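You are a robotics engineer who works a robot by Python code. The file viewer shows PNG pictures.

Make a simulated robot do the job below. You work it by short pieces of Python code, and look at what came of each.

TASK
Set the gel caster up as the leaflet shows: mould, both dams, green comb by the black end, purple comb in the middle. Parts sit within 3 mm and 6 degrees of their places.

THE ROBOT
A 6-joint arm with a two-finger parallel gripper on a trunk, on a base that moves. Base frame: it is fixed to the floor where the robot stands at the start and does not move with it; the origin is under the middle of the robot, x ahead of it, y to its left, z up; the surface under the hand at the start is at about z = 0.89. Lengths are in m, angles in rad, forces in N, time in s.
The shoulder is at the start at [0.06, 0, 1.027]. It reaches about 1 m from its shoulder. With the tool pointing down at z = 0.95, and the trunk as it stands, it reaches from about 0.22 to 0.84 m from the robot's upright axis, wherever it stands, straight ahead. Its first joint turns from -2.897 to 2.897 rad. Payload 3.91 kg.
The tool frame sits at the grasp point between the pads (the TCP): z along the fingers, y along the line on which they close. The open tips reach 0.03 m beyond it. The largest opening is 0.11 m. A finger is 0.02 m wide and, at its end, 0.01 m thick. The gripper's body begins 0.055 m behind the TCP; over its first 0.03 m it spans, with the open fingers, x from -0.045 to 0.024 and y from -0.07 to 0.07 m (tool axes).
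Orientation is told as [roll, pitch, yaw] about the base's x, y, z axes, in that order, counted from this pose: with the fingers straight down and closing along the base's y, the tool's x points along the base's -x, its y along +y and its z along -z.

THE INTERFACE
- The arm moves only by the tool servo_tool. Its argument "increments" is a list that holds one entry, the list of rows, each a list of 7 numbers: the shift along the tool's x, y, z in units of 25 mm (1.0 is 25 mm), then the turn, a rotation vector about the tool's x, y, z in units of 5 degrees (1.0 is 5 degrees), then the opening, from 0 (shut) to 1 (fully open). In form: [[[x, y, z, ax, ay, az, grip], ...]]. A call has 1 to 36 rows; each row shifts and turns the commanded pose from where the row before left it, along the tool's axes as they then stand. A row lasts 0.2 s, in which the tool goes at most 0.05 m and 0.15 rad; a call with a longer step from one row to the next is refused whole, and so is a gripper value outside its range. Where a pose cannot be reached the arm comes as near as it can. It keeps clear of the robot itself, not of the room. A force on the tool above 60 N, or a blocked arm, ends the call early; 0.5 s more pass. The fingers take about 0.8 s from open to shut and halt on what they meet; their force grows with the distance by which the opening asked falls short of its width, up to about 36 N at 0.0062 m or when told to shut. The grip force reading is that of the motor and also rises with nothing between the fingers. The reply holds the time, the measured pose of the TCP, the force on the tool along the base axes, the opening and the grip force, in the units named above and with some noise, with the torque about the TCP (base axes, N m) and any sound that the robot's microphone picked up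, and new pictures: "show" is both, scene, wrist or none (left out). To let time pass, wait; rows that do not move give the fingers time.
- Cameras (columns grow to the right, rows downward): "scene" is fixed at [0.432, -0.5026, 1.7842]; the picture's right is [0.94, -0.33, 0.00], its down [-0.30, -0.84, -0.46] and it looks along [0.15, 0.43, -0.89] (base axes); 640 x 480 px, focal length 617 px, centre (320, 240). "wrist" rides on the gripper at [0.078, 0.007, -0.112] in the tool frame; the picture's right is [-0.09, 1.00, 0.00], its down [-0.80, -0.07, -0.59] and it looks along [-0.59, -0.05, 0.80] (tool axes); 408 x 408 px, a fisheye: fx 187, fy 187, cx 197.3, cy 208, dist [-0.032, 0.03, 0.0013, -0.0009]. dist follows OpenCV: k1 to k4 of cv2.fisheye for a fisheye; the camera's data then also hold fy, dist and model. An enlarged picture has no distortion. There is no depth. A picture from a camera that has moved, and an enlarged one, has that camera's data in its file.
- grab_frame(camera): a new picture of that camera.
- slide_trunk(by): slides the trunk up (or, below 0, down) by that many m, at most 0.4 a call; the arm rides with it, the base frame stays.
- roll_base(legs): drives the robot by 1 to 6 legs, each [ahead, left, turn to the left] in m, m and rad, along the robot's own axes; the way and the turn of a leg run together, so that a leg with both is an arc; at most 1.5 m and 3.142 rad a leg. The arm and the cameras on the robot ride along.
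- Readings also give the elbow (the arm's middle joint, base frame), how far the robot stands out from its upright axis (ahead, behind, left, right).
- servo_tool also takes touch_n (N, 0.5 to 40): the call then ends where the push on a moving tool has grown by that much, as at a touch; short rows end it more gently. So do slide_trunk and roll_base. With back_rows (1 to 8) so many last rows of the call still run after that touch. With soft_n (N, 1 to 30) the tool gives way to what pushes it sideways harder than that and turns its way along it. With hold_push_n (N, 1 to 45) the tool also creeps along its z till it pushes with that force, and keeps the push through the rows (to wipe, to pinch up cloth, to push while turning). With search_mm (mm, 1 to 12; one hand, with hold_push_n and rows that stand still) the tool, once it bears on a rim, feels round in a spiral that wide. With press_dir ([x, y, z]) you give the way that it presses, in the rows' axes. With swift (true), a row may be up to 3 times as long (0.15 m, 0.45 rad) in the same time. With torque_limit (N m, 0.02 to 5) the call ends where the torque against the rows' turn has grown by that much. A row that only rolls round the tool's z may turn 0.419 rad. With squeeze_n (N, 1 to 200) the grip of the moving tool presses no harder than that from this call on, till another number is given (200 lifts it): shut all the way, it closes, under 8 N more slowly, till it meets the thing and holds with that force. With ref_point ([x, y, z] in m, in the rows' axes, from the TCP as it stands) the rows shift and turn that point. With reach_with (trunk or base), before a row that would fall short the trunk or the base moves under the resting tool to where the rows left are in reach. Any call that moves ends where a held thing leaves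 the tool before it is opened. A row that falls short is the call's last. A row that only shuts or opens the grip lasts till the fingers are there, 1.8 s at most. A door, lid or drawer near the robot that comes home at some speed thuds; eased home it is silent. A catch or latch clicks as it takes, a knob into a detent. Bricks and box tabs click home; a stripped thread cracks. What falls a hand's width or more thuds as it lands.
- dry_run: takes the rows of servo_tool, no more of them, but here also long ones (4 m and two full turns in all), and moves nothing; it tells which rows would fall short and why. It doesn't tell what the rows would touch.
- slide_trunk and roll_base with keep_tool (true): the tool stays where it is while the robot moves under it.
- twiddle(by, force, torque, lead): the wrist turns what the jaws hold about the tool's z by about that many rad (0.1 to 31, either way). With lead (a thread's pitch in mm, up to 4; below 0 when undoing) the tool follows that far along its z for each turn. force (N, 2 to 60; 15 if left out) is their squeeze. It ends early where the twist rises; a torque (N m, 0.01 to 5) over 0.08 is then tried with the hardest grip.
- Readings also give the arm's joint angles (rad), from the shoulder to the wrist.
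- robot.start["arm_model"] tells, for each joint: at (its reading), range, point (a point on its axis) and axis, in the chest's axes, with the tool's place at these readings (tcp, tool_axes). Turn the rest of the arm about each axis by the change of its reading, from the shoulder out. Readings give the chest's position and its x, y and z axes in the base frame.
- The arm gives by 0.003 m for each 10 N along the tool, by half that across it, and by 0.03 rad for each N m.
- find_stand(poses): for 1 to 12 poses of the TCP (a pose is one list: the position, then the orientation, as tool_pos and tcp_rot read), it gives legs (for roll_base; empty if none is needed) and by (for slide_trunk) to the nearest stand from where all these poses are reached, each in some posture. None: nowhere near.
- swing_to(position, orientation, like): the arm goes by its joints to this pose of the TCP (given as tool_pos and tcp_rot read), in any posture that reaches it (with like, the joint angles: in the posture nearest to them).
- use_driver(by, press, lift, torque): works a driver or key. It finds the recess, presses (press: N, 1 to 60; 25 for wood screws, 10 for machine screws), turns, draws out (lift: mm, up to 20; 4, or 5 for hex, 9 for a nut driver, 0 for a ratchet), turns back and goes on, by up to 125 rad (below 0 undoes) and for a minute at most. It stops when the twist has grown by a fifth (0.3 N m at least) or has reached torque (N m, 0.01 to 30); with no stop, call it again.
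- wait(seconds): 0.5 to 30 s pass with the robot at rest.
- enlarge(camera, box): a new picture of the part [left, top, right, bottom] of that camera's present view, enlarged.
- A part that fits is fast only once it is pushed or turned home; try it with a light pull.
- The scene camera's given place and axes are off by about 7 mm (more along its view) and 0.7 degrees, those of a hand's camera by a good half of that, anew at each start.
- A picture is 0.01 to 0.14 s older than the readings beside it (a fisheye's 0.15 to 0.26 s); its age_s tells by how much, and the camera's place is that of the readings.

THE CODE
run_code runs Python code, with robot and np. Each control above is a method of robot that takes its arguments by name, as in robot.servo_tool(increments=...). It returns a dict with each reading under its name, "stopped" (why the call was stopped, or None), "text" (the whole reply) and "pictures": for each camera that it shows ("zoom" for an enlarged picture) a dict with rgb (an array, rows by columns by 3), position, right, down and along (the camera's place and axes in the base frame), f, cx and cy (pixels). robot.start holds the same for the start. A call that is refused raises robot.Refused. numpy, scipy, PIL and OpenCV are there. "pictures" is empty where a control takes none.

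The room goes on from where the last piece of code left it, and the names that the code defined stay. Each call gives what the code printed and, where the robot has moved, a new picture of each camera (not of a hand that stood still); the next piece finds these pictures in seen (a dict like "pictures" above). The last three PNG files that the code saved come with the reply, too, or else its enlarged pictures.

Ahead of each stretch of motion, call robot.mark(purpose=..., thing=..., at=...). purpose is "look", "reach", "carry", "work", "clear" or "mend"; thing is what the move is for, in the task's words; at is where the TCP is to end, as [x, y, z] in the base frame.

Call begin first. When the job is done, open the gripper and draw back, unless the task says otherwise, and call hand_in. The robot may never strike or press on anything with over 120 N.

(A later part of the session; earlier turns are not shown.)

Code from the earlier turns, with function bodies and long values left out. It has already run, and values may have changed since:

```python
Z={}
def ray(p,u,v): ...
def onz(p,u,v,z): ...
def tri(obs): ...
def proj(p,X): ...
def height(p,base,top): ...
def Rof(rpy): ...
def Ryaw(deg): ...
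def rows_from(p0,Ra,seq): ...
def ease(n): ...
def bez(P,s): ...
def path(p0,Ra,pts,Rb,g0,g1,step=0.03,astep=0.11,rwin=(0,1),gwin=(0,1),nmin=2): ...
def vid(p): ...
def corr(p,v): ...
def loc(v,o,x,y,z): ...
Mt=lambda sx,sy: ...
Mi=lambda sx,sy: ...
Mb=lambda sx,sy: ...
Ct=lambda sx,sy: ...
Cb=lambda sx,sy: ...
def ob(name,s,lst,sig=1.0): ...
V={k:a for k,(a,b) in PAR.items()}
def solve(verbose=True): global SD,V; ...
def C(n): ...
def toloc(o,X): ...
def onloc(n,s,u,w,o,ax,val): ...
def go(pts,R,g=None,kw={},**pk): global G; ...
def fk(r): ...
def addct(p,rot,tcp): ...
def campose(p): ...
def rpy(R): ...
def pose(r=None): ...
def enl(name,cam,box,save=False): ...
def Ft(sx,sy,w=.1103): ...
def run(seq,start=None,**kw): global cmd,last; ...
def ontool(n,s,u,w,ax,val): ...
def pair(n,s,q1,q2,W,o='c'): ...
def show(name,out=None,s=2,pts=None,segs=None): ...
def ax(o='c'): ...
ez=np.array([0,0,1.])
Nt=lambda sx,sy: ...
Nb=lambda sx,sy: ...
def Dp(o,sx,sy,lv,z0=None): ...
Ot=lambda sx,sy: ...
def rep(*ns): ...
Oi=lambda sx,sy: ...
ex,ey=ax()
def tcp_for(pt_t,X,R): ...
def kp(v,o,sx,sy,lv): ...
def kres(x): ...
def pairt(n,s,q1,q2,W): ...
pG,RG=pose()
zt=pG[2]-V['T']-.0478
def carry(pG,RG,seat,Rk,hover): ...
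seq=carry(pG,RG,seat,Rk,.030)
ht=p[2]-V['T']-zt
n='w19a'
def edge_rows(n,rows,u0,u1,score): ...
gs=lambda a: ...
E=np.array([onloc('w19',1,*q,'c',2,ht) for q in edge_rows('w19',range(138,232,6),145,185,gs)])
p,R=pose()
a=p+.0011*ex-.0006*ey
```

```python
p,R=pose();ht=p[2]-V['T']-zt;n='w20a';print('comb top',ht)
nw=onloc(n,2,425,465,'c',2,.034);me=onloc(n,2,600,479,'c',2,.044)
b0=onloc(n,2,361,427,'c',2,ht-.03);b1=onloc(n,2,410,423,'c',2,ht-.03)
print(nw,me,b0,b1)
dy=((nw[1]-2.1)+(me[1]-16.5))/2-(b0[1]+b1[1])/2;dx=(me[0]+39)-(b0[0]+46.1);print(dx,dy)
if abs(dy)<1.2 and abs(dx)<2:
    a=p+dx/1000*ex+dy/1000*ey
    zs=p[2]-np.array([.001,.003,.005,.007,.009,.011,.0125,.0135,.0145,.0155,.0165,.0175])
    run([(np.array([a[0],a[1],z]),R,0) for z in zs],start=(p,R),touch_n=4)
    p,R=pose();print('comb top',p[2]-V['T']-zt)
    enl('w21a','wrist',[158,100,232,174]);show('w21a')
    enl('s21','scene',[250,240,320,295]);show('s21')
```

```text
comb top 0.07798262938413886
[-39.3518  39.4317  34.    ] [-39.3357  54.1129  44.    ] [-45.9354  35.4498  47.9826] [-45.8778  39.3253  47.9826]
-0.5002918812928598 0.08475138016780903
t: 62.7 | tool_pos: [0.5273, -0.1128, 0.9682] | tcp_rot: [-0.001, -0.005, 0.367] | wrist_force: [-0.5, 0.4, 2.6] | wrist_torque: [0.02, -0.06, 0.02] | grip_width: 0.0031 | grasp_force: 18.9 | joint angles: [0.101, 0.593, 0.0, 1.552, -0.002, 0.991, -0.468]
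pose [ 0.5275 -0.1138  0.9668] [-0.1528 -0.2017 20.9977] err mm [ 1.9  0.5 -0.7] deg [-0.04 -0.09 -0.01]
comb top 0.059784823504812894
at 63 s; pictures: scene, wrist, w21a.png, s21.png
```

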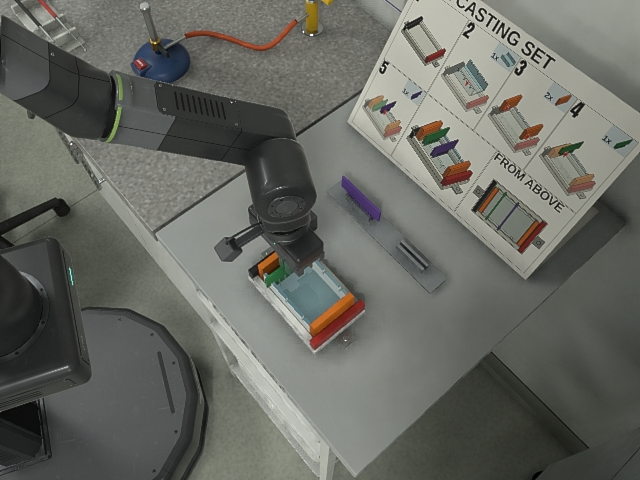

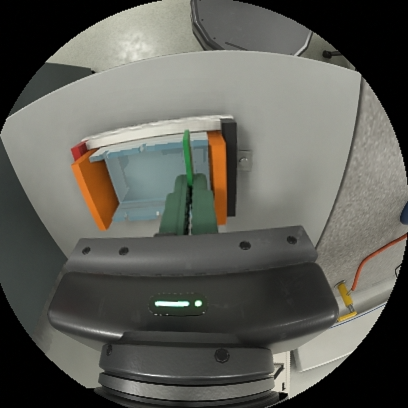

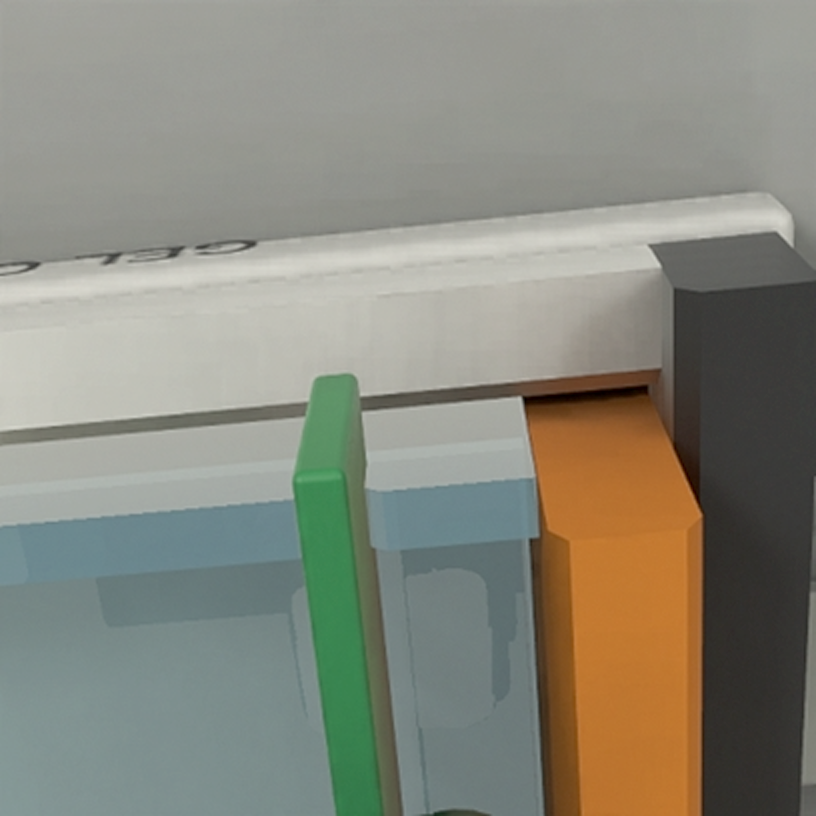

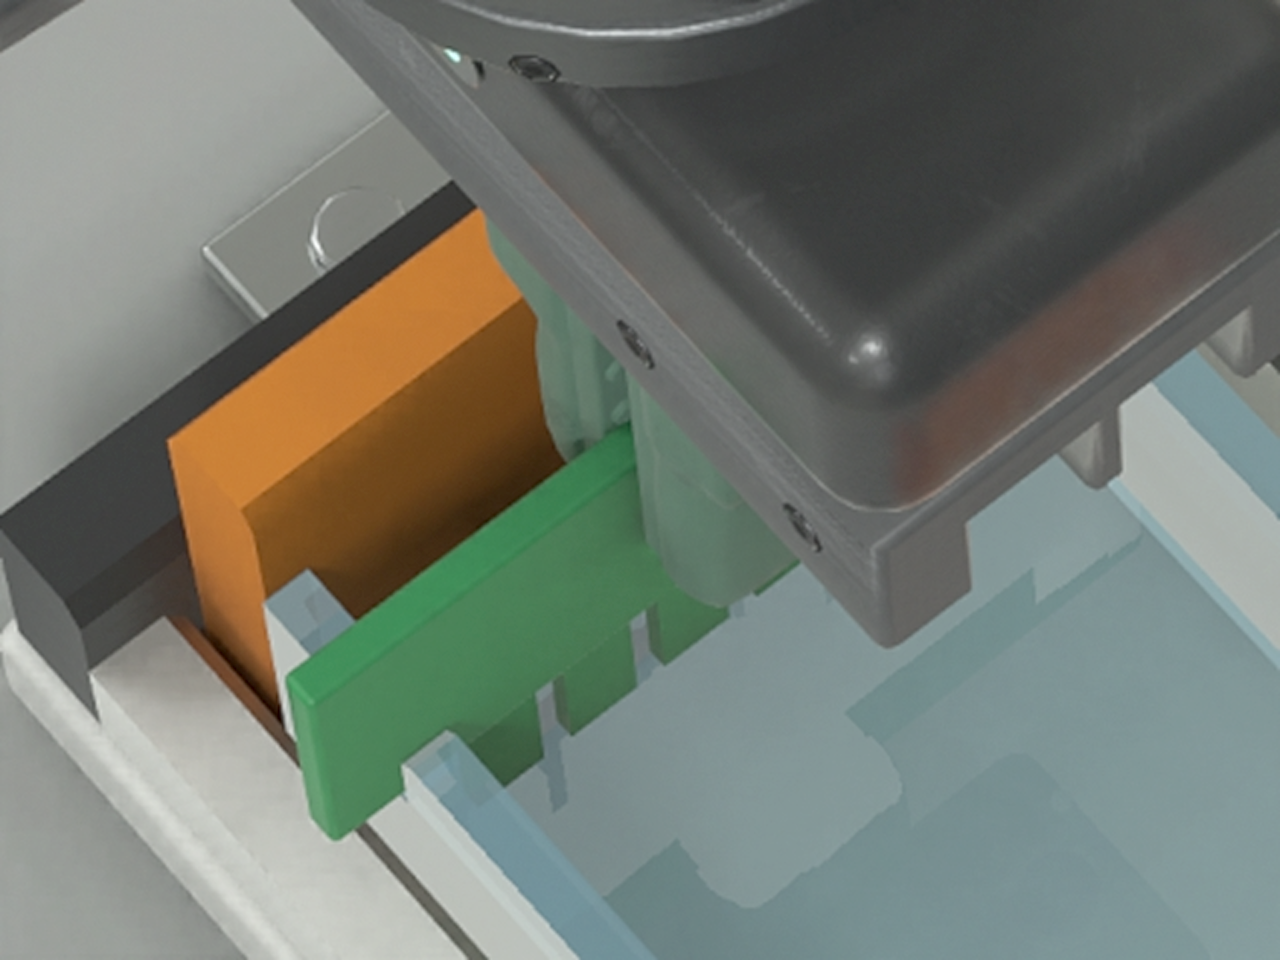

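```python
print(ontool('w20a',2,367,540,2,zt),ontool('w21a',2,319,473,2,zt))
print('scene',[onloc('s21',2,*q,'c',1,.0361) for q in [(311,706),(337,842),(404,797)]])
p,R=pose()
robot.mark(purpose='clear',thing='green comb',at=(p+.024*ez).tolist())
seq=[(p,R,.088),(p,R,.088)]+path(p,R,[p+.024*ez],R,.088,.088,step=.014);G=.088
run(seq,start=(p,R))
Pc=loc(V,'p',.001,0,.0658)
robot.mark(purpose='reach',thing='purple comb',at=Pc.tolist())
p,R=pose()
go([p+.035*ez,Pc+.07*ez,Pc+.024*ez],Ryaw(np.degrees(V['pa'])-.15),.22,rwin=(.06,.94),gwin=(.2,.8),step=.035,astep=.14)
enl('w22','wrist',[160,110,230,228]);show('w22')
enl('s22','scene',[235,225,385,365]);show('s22')
```

```text
[43.6978 -0.4674 18.7891] [44.0176 -0.4163 18.7891]
scene [array([-46.118 ,  36.1   ,  64.9232]), array([-46.0351,  36.1   ,  35.3811]), array([-38.6553,  36.1   ,  34.1855])]
t: 64.6 | tool_pos: [0.5265, -0.1118, 0.9897] | tcp_rot: [-0.001, -0.005, 0.367] | wrist_force: [-0.2, 0.1, -0.1] | wrist_torque: [0.01, 0.04, 0.02] | grip_width: 0.0092 | grasp_force: 0.1 | joint angles: [0.101, 0.559, 0.0, 1.531, 0.0, 1.049, -0.468]
pose [ 0.5268 -0.1126  0.9906] [-0.0928 -0.1578 21.0105] err mm [-0.7  1.2 -0.2] deg [0.04 0.06 0.01]
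t: 68.5 | tool_pos: [0.678, -0.0304, 0.9775] | tcp_rot: [0.003, 0.001, -1.201] | wrist_force: [-0.6, -0.1, 0.0] | wrist_torque: [-0.03, 0.01, -0.01] | grip_width: 0.0233 | grasp_force: 0.0 | joint angles: [-0.058, 0.845, 0.0, 1.061, 0.0, 1.232, 1.257]
pose [ 0.6769 -0.0297  0.9767] [  0.214   -0.076  -68.6497] err mm [-1.7 -0.9 -1.3] deg [ 0.01 -0.23  0.14]
at 68 s; pictures: scene, wrist, w22.png, s22.png
```

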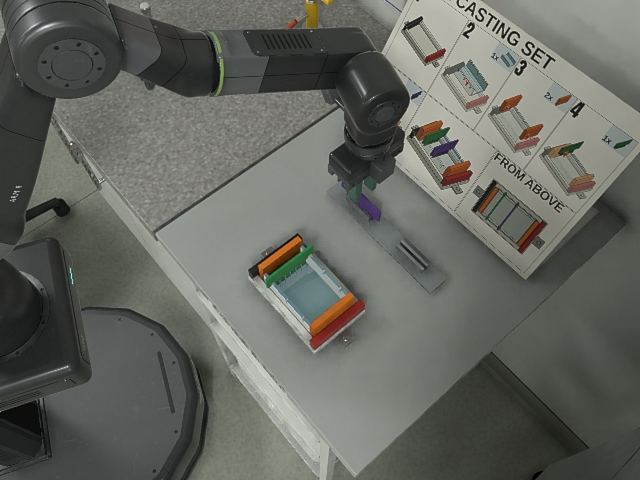

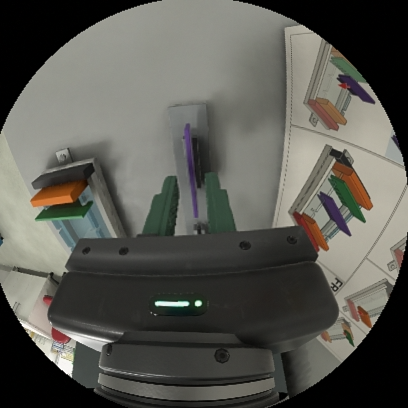

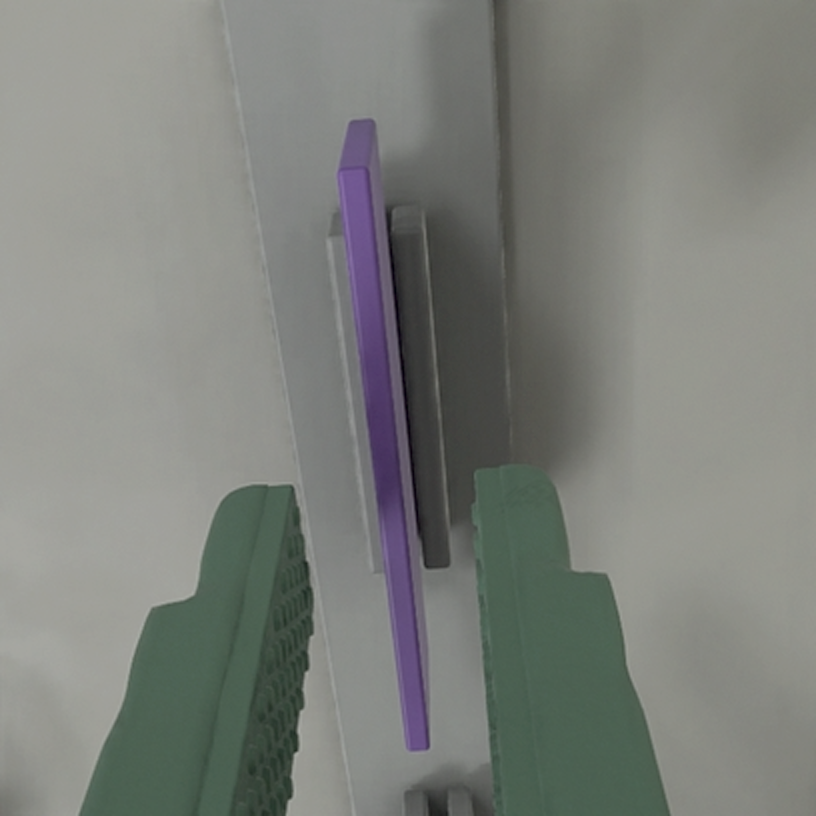

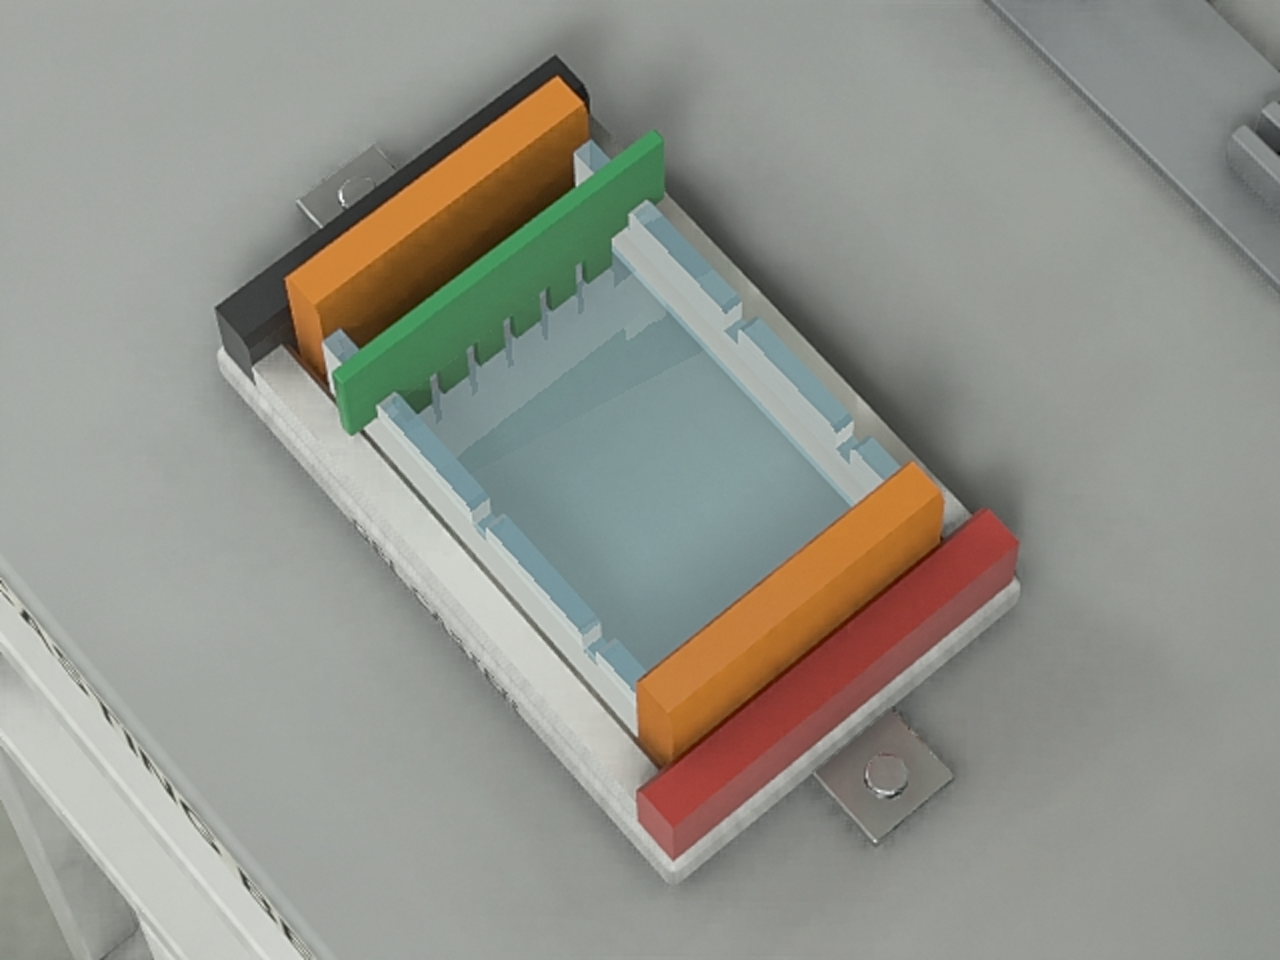

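```python
a,b=pairt('w22',2,(353,168),(419,750),91.6);print(a,b)
p,R=pose();A_=p+R@a/1000;B_=p+R@b/1000;c_=(A_+B_)/2;d=B_-A_
yw=np.degrees(np.arctan2(d[1],d[0]));print(c_,yw,toloc('p',c_)*1000)
Rp=Ryaw(yw);tg=c_+.0178*ez-Rp@np.array([0,-.00015,0])
seq=path(p,R,[tg+.01*ez,tg],Rp,G,.14,step=.013)+[(tg,Rp,.12),(tg,Rp,0)];G=0
run(seq,start=(p,R),squeeze_n=18)
enl('w23','wrist',[155,112,235,240]);show('w23')
enl('s23n','scene',[255,240,345,310]);show('s23n')
```

```text
[46.4018 -0.2092 39.7   ] [-45.1872  -0.3     39.7   ]
[ 0.6766 -0.0292  0.937 ] -68.70647500997634 [ 0.6915 -2.0517 48.7567]
t: 70.0 | tool_pos: [0.6762, -0.0278, 0.9581] | tcp_rot: [-0.002, -0.002, -1.2] | wrist_force: [0.5, -0.2, 0.0] | mean force: [0.13, 0.53, 0.29] | wrist_torque: [0.0, 0.01, 0.0] | grip_width: 0.0033 | grasp_force: 13.1 | joint angles: [-0.059, 0.867, 0.0, 1.079, 0.0, 1.192, 1.258]
pose [ 0.6785 -0.0287  0.9579] [  0.0019  -0.0023 -68.6451] err mm [1.7 0.5 3.1] deg [-0.   -0.    0.06]
at 70 s; pictures: scene, wrist, w23.png, s23n.png
```

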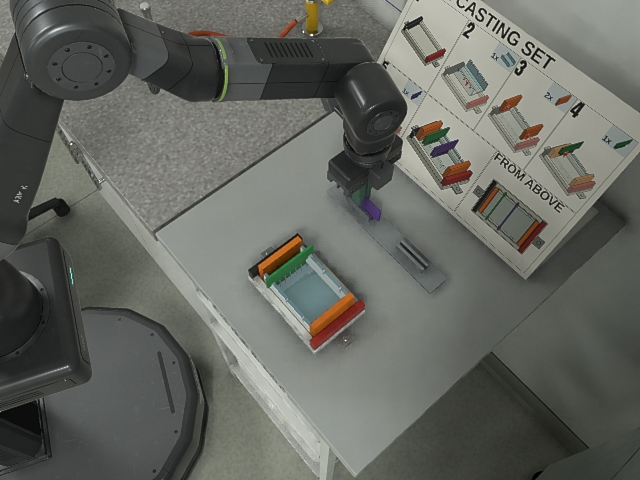

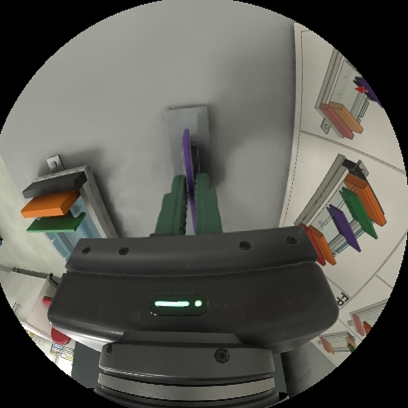

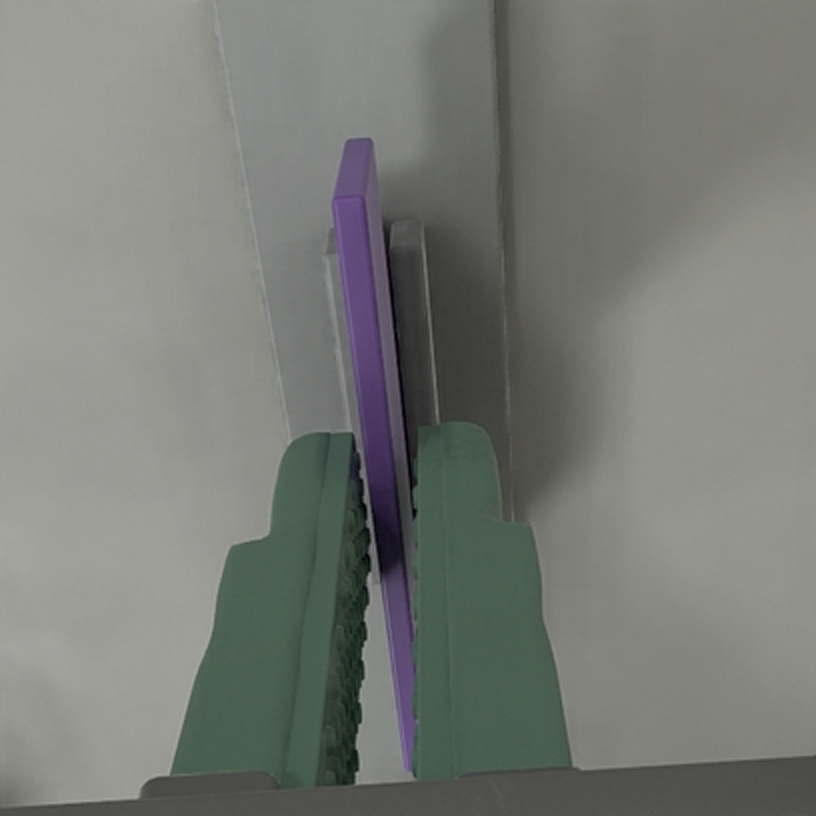

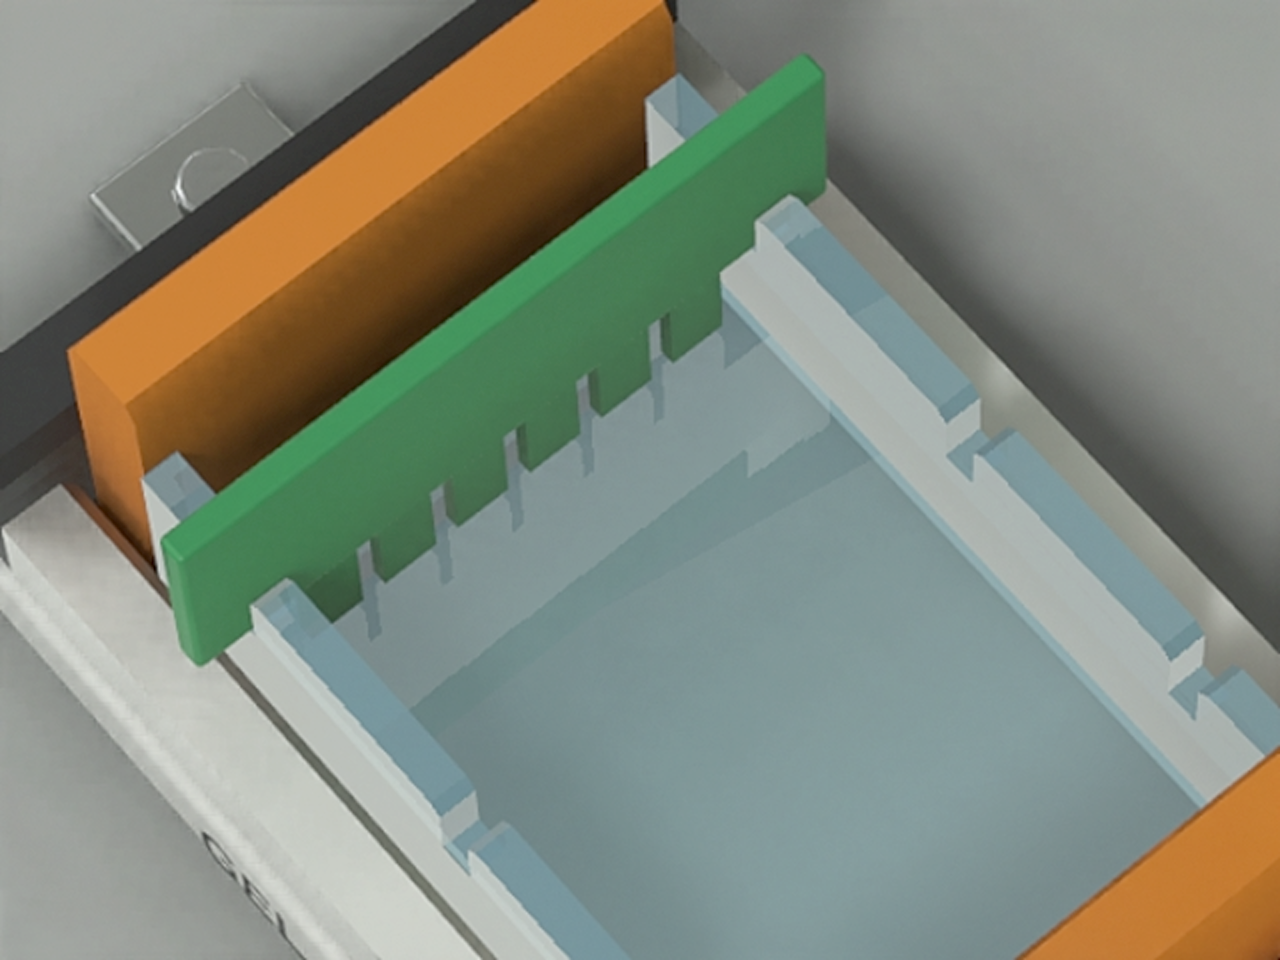

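```python
N=[onloc('s23n',2,*q,'c',2,.034) for q in [(948,455),(973,481),(445,843),(469,870)]];print(N)
pG,RG=pose();zt=.0178
e1=ontool('w23',2,346,197,2,zt);print(e1)
Rk=Ryaw(np.degrees(V['ca'])-.2)
seat=loc(V,'c',.0004,np.mean([q[1] for q in N])/1000,.064+zt)-Rk@np.array([e1[0]/1000-.046,0,0])
seq=[(pG,RG,0)]+carry(pG,RG,seat,Rk,.032)
worst=1e9
for q,Q_,_ in seq:
    for x in np.linspace(-.046,.046,24):
        X=toloc('c',q+Q_@np.array([x,0,zt+(.046 if abs(x)<.032 else .03)]))*1000
        if abs(X[0])<55 and (25<X[1]<80 or -80<X[1]<-45): worst=min(worst,X[2]-65)
print('clearance mm',worst)
t=robot.dry_run(increments=[rows_from(pG,RG,seq)])['text'];print(t)
if worst>12 and 'every row' in t:
    robot.mark(purpose='carry',thing='purple comb',at=seat.tolist())
    run(seq,start=(pG,RG))
    enl('w24a','wrist',[158,100,222,164]);show('w24a')
    enl('w24','wrist',[140,108,256,232]);show('w24')
    enl('s24','scene',[250,240,350,320]);show('s24')
```

```text
[array([34.5206,  1.3464, 34.    ]), array([34.5685, -2.9247, 34.    ]), array([-38.3177,   1.7516,  34.    ]), array([-38.3189,  -2.4423,  34.    ])]
[45.3933 -0.7015 17.8   ]
clearance mm 24.93155551252285
every row is in reach
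t: 75.2 | tool_pos: [0.5418, -0.1507, 1.0003] | tcp_rot: [0.001, 0.002, 0.363] | wrist_force: [0.0, 0.8, -0.2] | wrist_torque: [-0.02, -0.02, -0.02] | grip_width: 0.0032 | grasp_force: 19.0 | joint angles: [0.173, 0.592, 0.0, 1.44, 0.0, 1.112, -0.538]
pose [ 0.5417 -0.1507  1.001 ] [ 0.1304  0.085  20.9991] err mm [ 0.3 -1.4 -1.1] deg [ 0.09  0.13 -0.03]
at 75 s; pictures: scene, wrist, w24a.png, w24.png, s24.png
```

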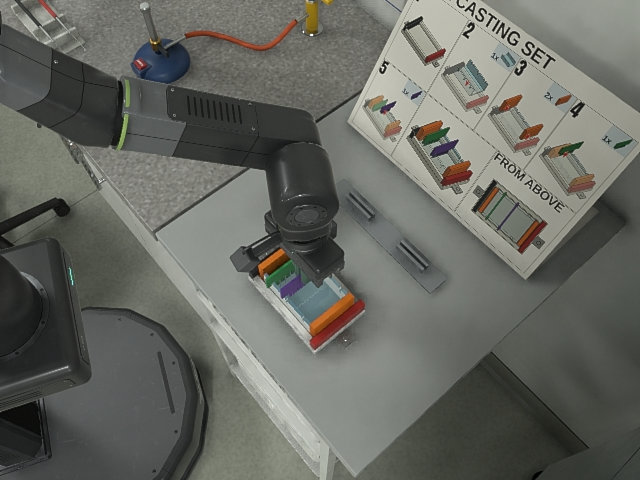

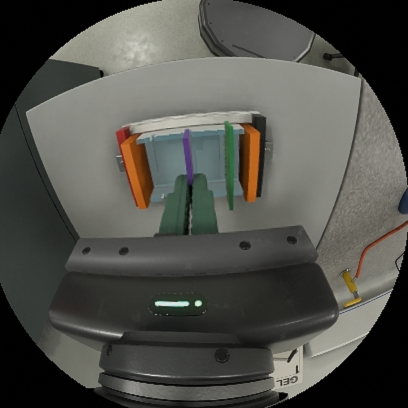

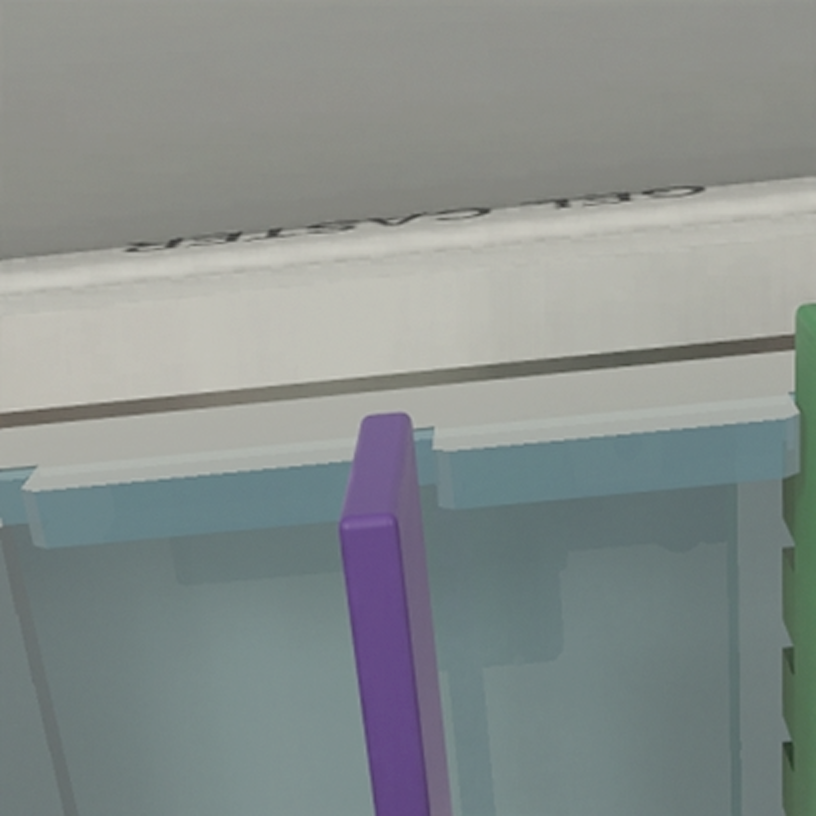

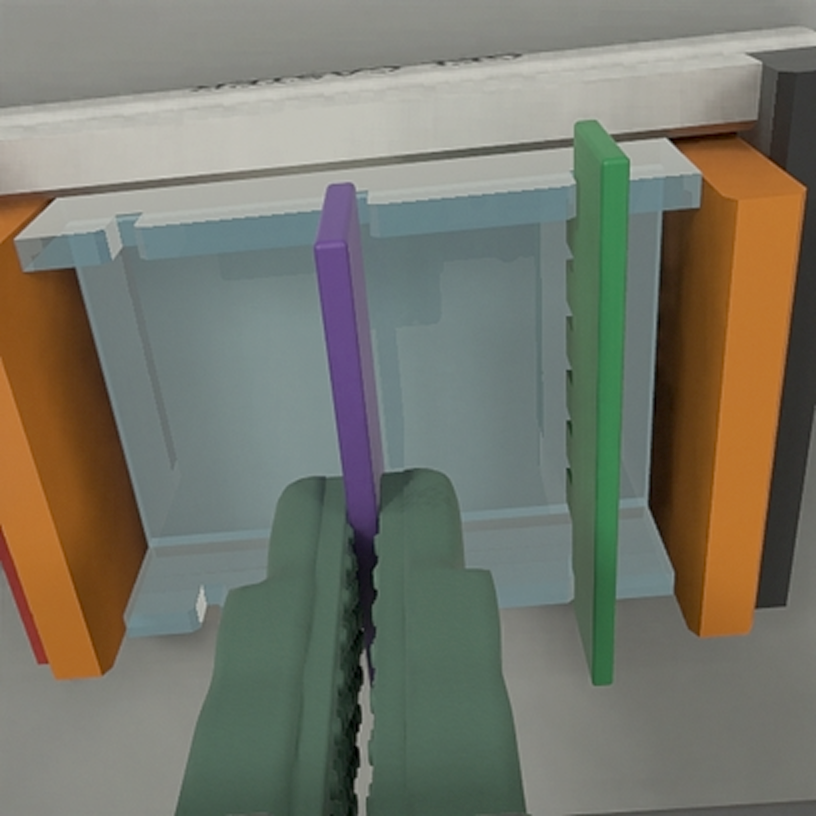

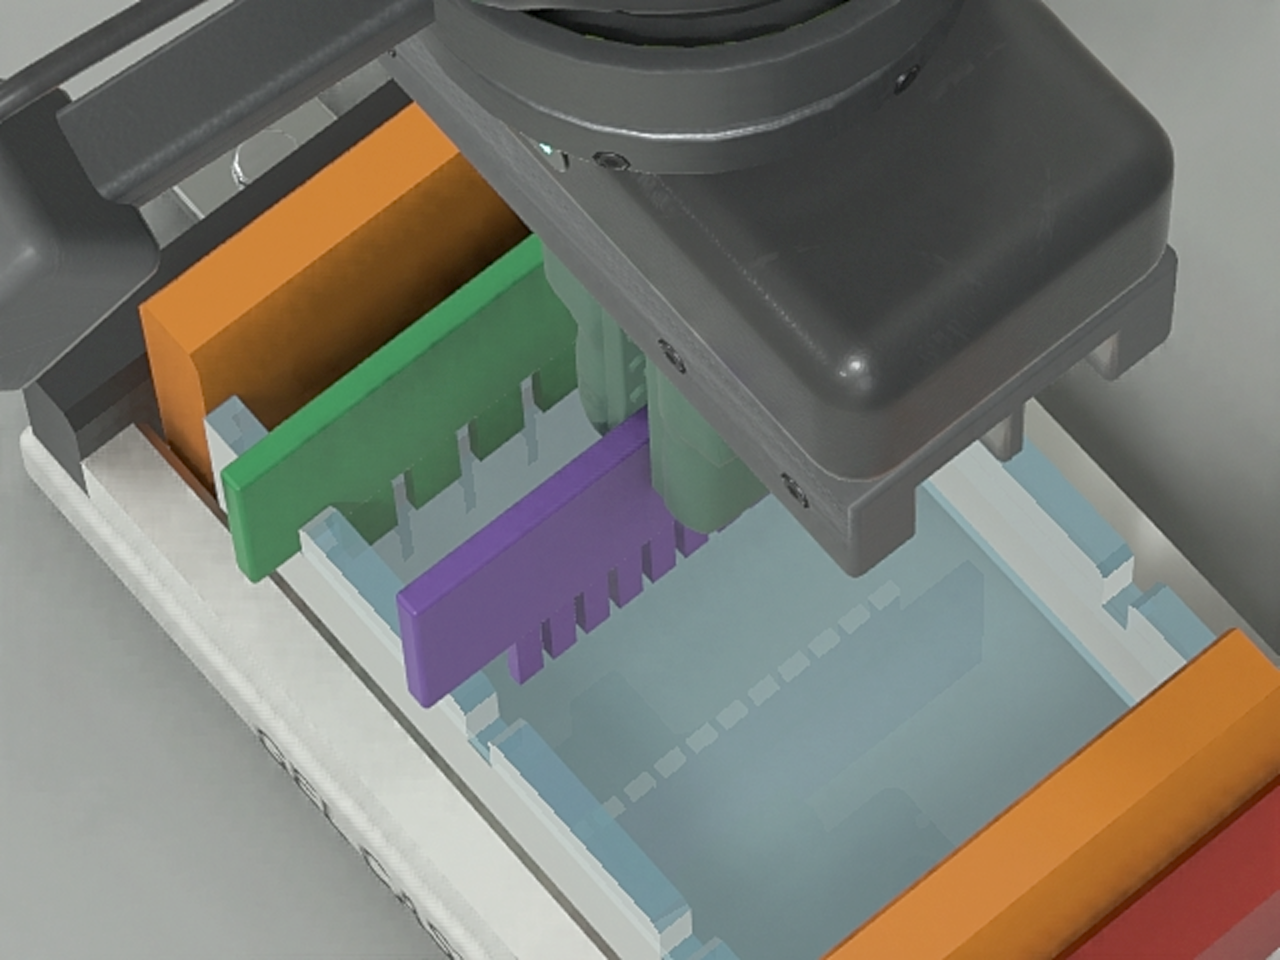

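```python
p,R=pose();ht=p[2]-V['T']-zt;n='w24a';print('comb top',ht)
nw=onloc(n,2,434,427,'c',2,.034);nw2=onloc(n,2,436,448,'c',2,.0427)
b0=onloc(n,2,362,417,'c',2,ht-.03);b1=onloc(n,2,411,413,'c',2,ht-.03)
print(nw,nw2,b0,b1,onloc(n,2,340,524,'c',2,ht),onloc(n,2,399,519,'c',2,ht))
ps=lambda a:a[:,2]-a[:,1]
E=np.array([onloc('w24',1,*q,'c',2,ht) for q in edge_rows('w24',range(134,232,6),145,185,ps)])
print('comb slope deg',np.degrees(np.polyfit(E[:,0],E[:,1],1)[0]))
g0=onloc('w24',2,618,159,'c',2,.0645);g1=onloc('w24',2,602,685,'c',2,.0645);print('green',g0,g1,np.degrees(np.arctan2(*(g1-g0)[[1,0]])))
dy=(nw[1]+nw2[1])/2-2.12-(b0[1]+b1[1])/2;dx=(nw2[0]+39)-(b0[0]+46.1);print(dx,dy)
print('scene',onloc('s24',2,397,595,'c',2,ht+.001),onloc('s24',2,415,615,'c',2,ht+.001))
if abs(dy)<3 and abs(dx)<2:
    a=p+dx/1000*ex+dy/1000*ey
    go([a-.002*ez,a-.0165*ez],R,step=.006,kw=dict(touch_n=4))
    enl('w25a','wrist',[158,100,222,164]);show('w25a')
    enl('s25','scene',[268,262,338,317]);show('s25')
```

```text
comb top 0.0949493324016039
[-37.8068   0.4753  34.    ] [-37.9113   0.8222  42.7   ] [-45.719   -3.7635  64.9493] [-45.6577   0.08    64.9493] [-45.6087  -3.7703  94.9493] [-45.5659   0.1088  94.9493]
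comb slope deg -0.2203845355106443
green [-45.2482  36.1437  64.5   ] [44.9772 35.7144 64.5   ] -0.27263196493225206
0.7076798135075322 0.3705426999340744
scene [-46.9125   0.1841  95.9493] [-46.9     -3.1896  95.9493]
t: 76.5 | tool_pos: [0.5421, -0.1501, 0.9843] | tcp_rot: [0.001, 0.002, 0.363] | wrist_force: [-0.9, -0.3, 0.6] | wrist_torque: [-0.01, 0.01, 0.02] | grip_width: 0.0032 | grasp_force: 19.4 | joint angles: [0.171, 0.613, 0.0, 1.457, 0.0, 1.073, -0.536]
pose [ 0.5406 -0.1502  0.9854] [ 0.0837  0.1725 20.9055] err mm [-1.6 -0.2  0.9] deg [-0.07  0.07 -0.09]
at 77 s; pictures: scene, wrist, w25a.png, s25.png
```

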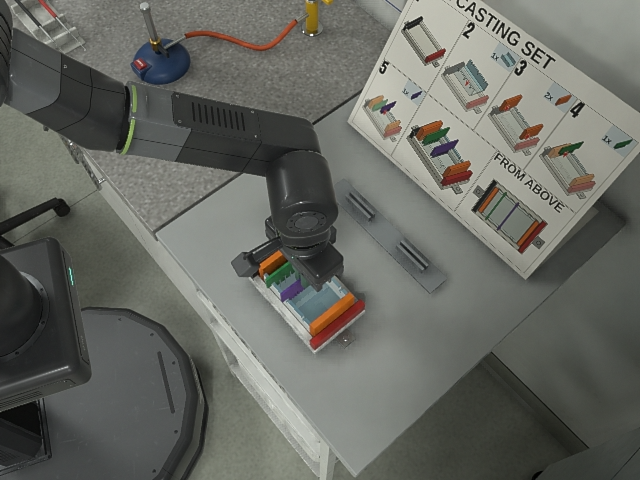

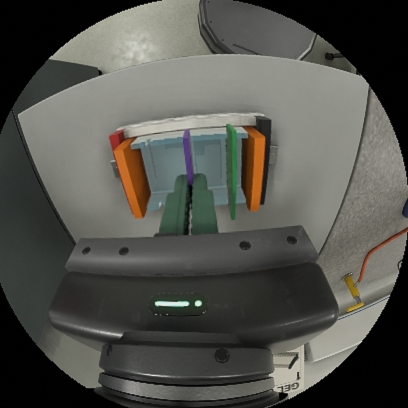

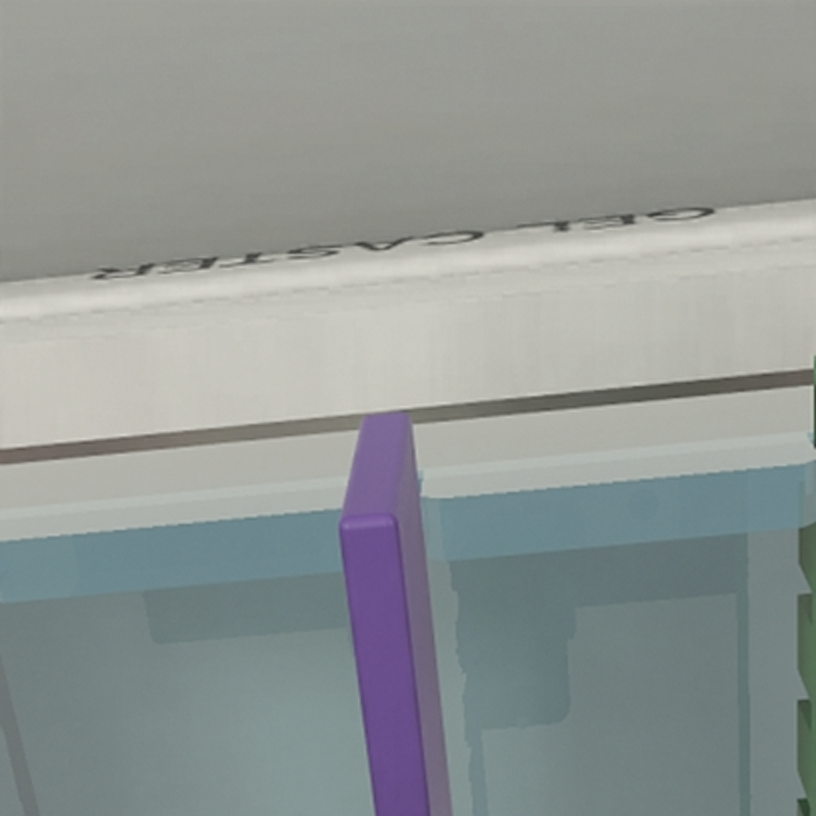

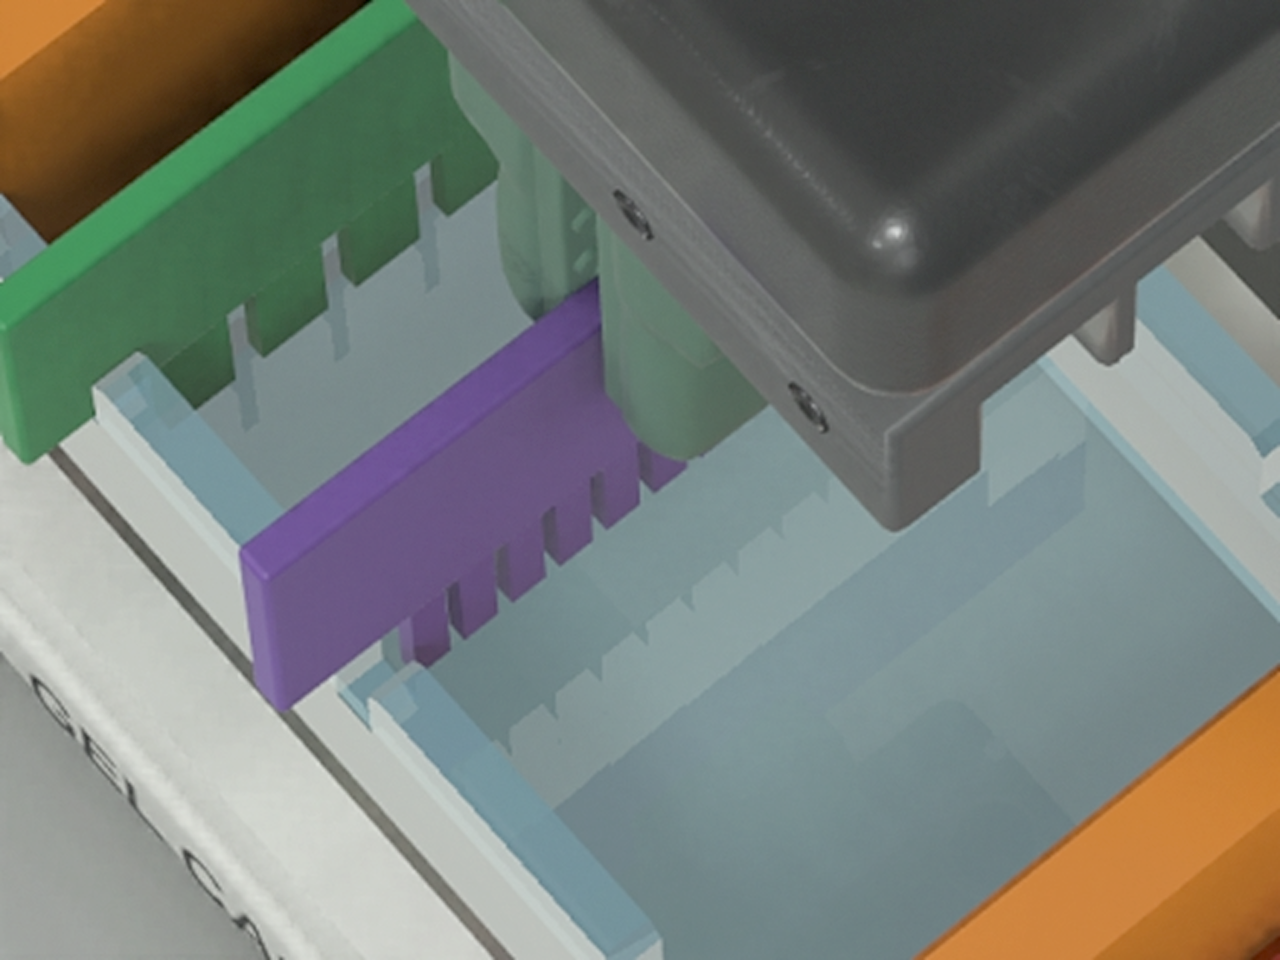

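```python
p,R=pose();ht=p[2]-V['T']-zt;n='w25a';print('comb top',ht)
nw=onloc(n,2,422,469,'c',2,.034);nw2=onloc(n,2,422,495,'c',2,.0427)
b0=onloc(n,2,362,417,'c',2,ht-.03);b1=onloc(n,2,411,413,'c',2,ht-.03)
dy=(nw[1]+nw2[1])/2-2.12-(b0[1]+b1[1])/2;dx=(nw2[0]+39)-(b0[0]+46.1);print(dx,dy)
print('scene',onloc('s25',2,265,578,'c',1,-.0022))
if abs(dy)<1.2 and abs(dx)<2:
    a=p+dx/1000*ex+dy/1000*ey
    zs=p[2]-np.array([.001,.003,.005,.007,.009,.011,.013,.0145,.0155,.0165,.0175])
    run([(np.array([a[0],a[1],z]),R,0) for z in zs],start=(p,R),touch_n=4)
    p,R=pose();print('comb top',p[2]-V['T']-zt)
    enl('w26a','wrist',[140,108,256,232]);show('w26a')
    enl('s26','scene',[268,262,338,317]);show('s26')
```

```text
comb top 0.07933645360168488
0.7383848903451238 -0.4874585614849489
scene [-46.7333  -2.2     79.5794]
t: 79.2 | tool_pos: [0.5405, -0.1488, 0.9698] | tcp_rot: [0.001, 0.0, 0.363] | wrist_force: [-0.1, -0.3, -0.1] | wrist_torque: [-0.01, 0.0, 0.0] | grip_width: 0.0032 | grasp_force: 19.0 | joint angles: [0.171, 0.635, 0.0, 1.47, 0.0, 1.038, -0.536] | stopped in row 11: the force on the tool changed by as much as was asked; the commanded pose now lies on the row's line, as far along as the tool got
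pose [ 0.5429 -0.15    0.9706] [ 0.0909  0.1342 21.0076] err mm [1.5 0.5 2.8] deg [ 0.02 -0.03  0.1 ]
comb top 0.064587337784961
at 79 s; pictures: scene, wrist, w26a.png, s26.png
```

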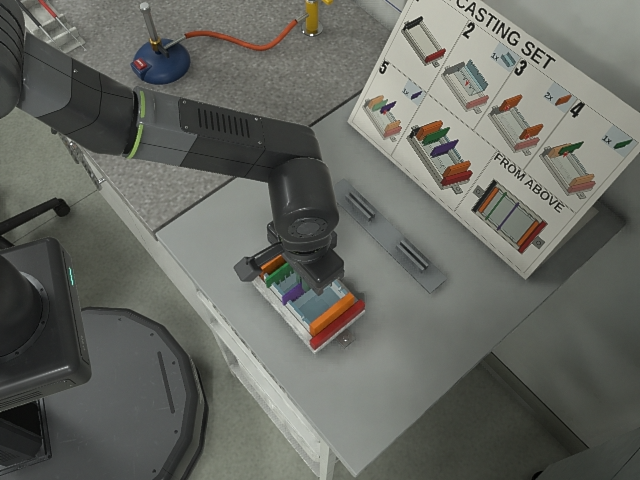

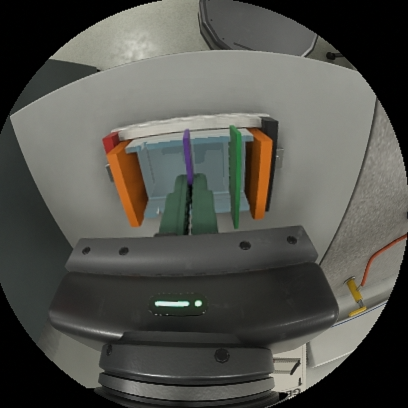

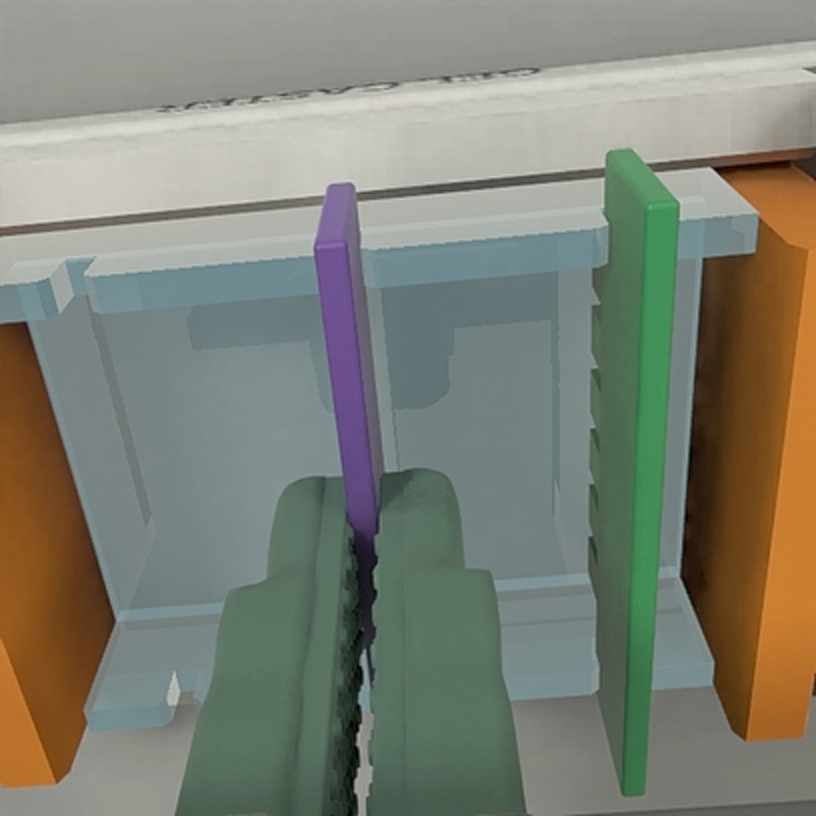

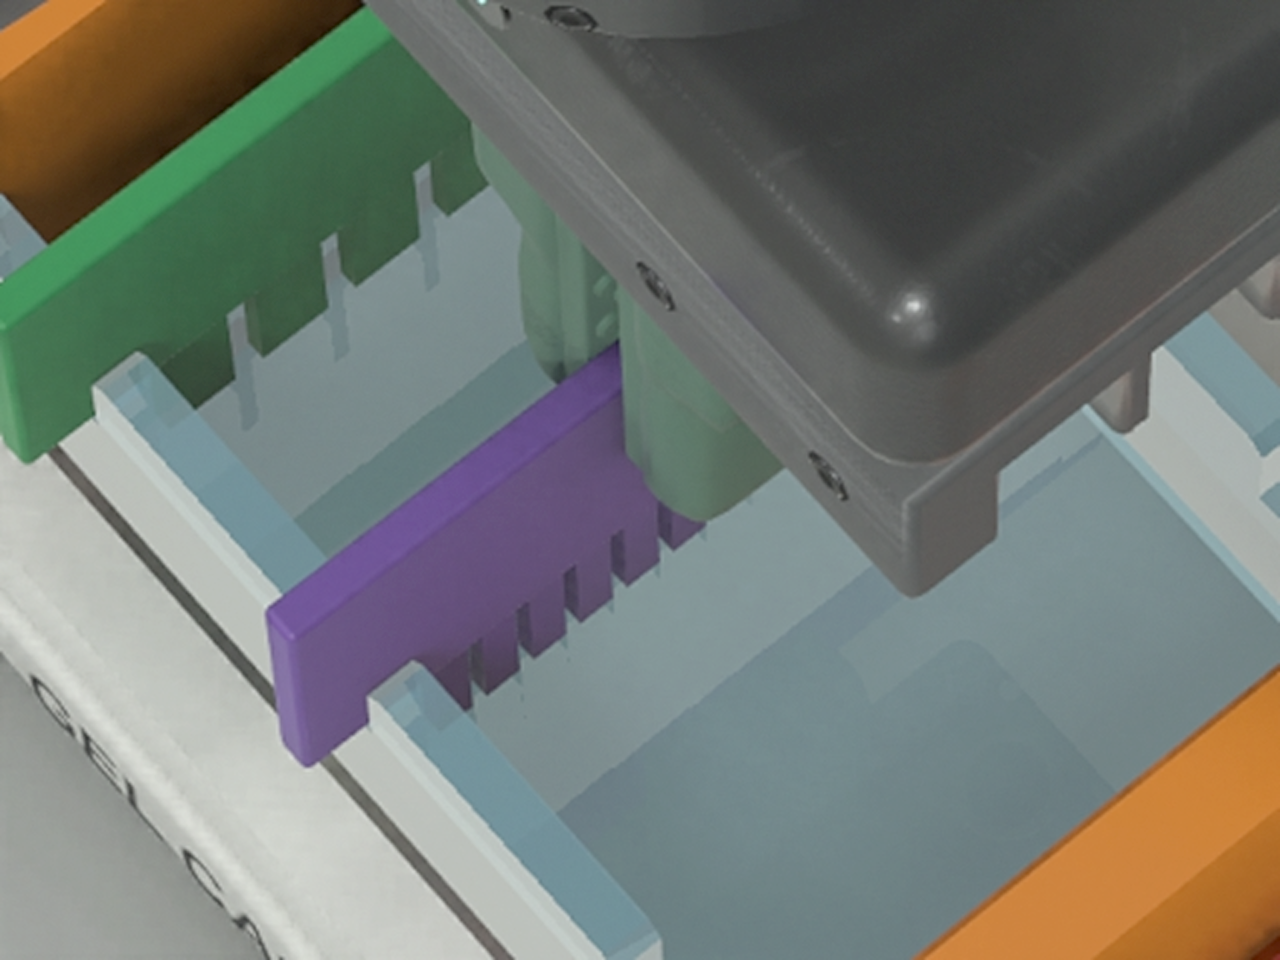

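```python
p,R=pose();end=np.array([0.525,-0.10,1.10])
robot.mark(purpose='clear',thing='purple comb',at=end.tolist())
seq=[(p,R,.17),(p,R,.17)]+path(p,R,[p+.07*ez,p+.09*ez,end],R,.17,1.0,gwin=(.35,1),step=.025);G=1.0
run(seq,start=(p,R))
enl('sF','scene',[243,228,373,356]);show('sF')
enl('wF','wrist',[105,95,225,190]);show('wF')
```

```text
t: 82.2 | tool_pos: [0.5239, -0.1006, 1.0998] | tcp_rot: [-0.005, 0.003, 0.365] | wrist_force: [-0.4, 0.3, 0.4] | wrist_torque: [0.0, 0.03, -0.03] | grip_width: 0.1098 | grasp_force: 0.0 | joint angles: [0.073, 0.424, 0.0, 1.389, -0.003, 1.326, -0.436]
pose [ 0.5239 -0.1     1.0977] [-0.0943  0.109  20.8995] err mm [-1.1 -0.  -2.3] deg [-0.16 -0.09 -0.11]
at 82 s; pictures: scene, wrist, sF.png, wF.png
```

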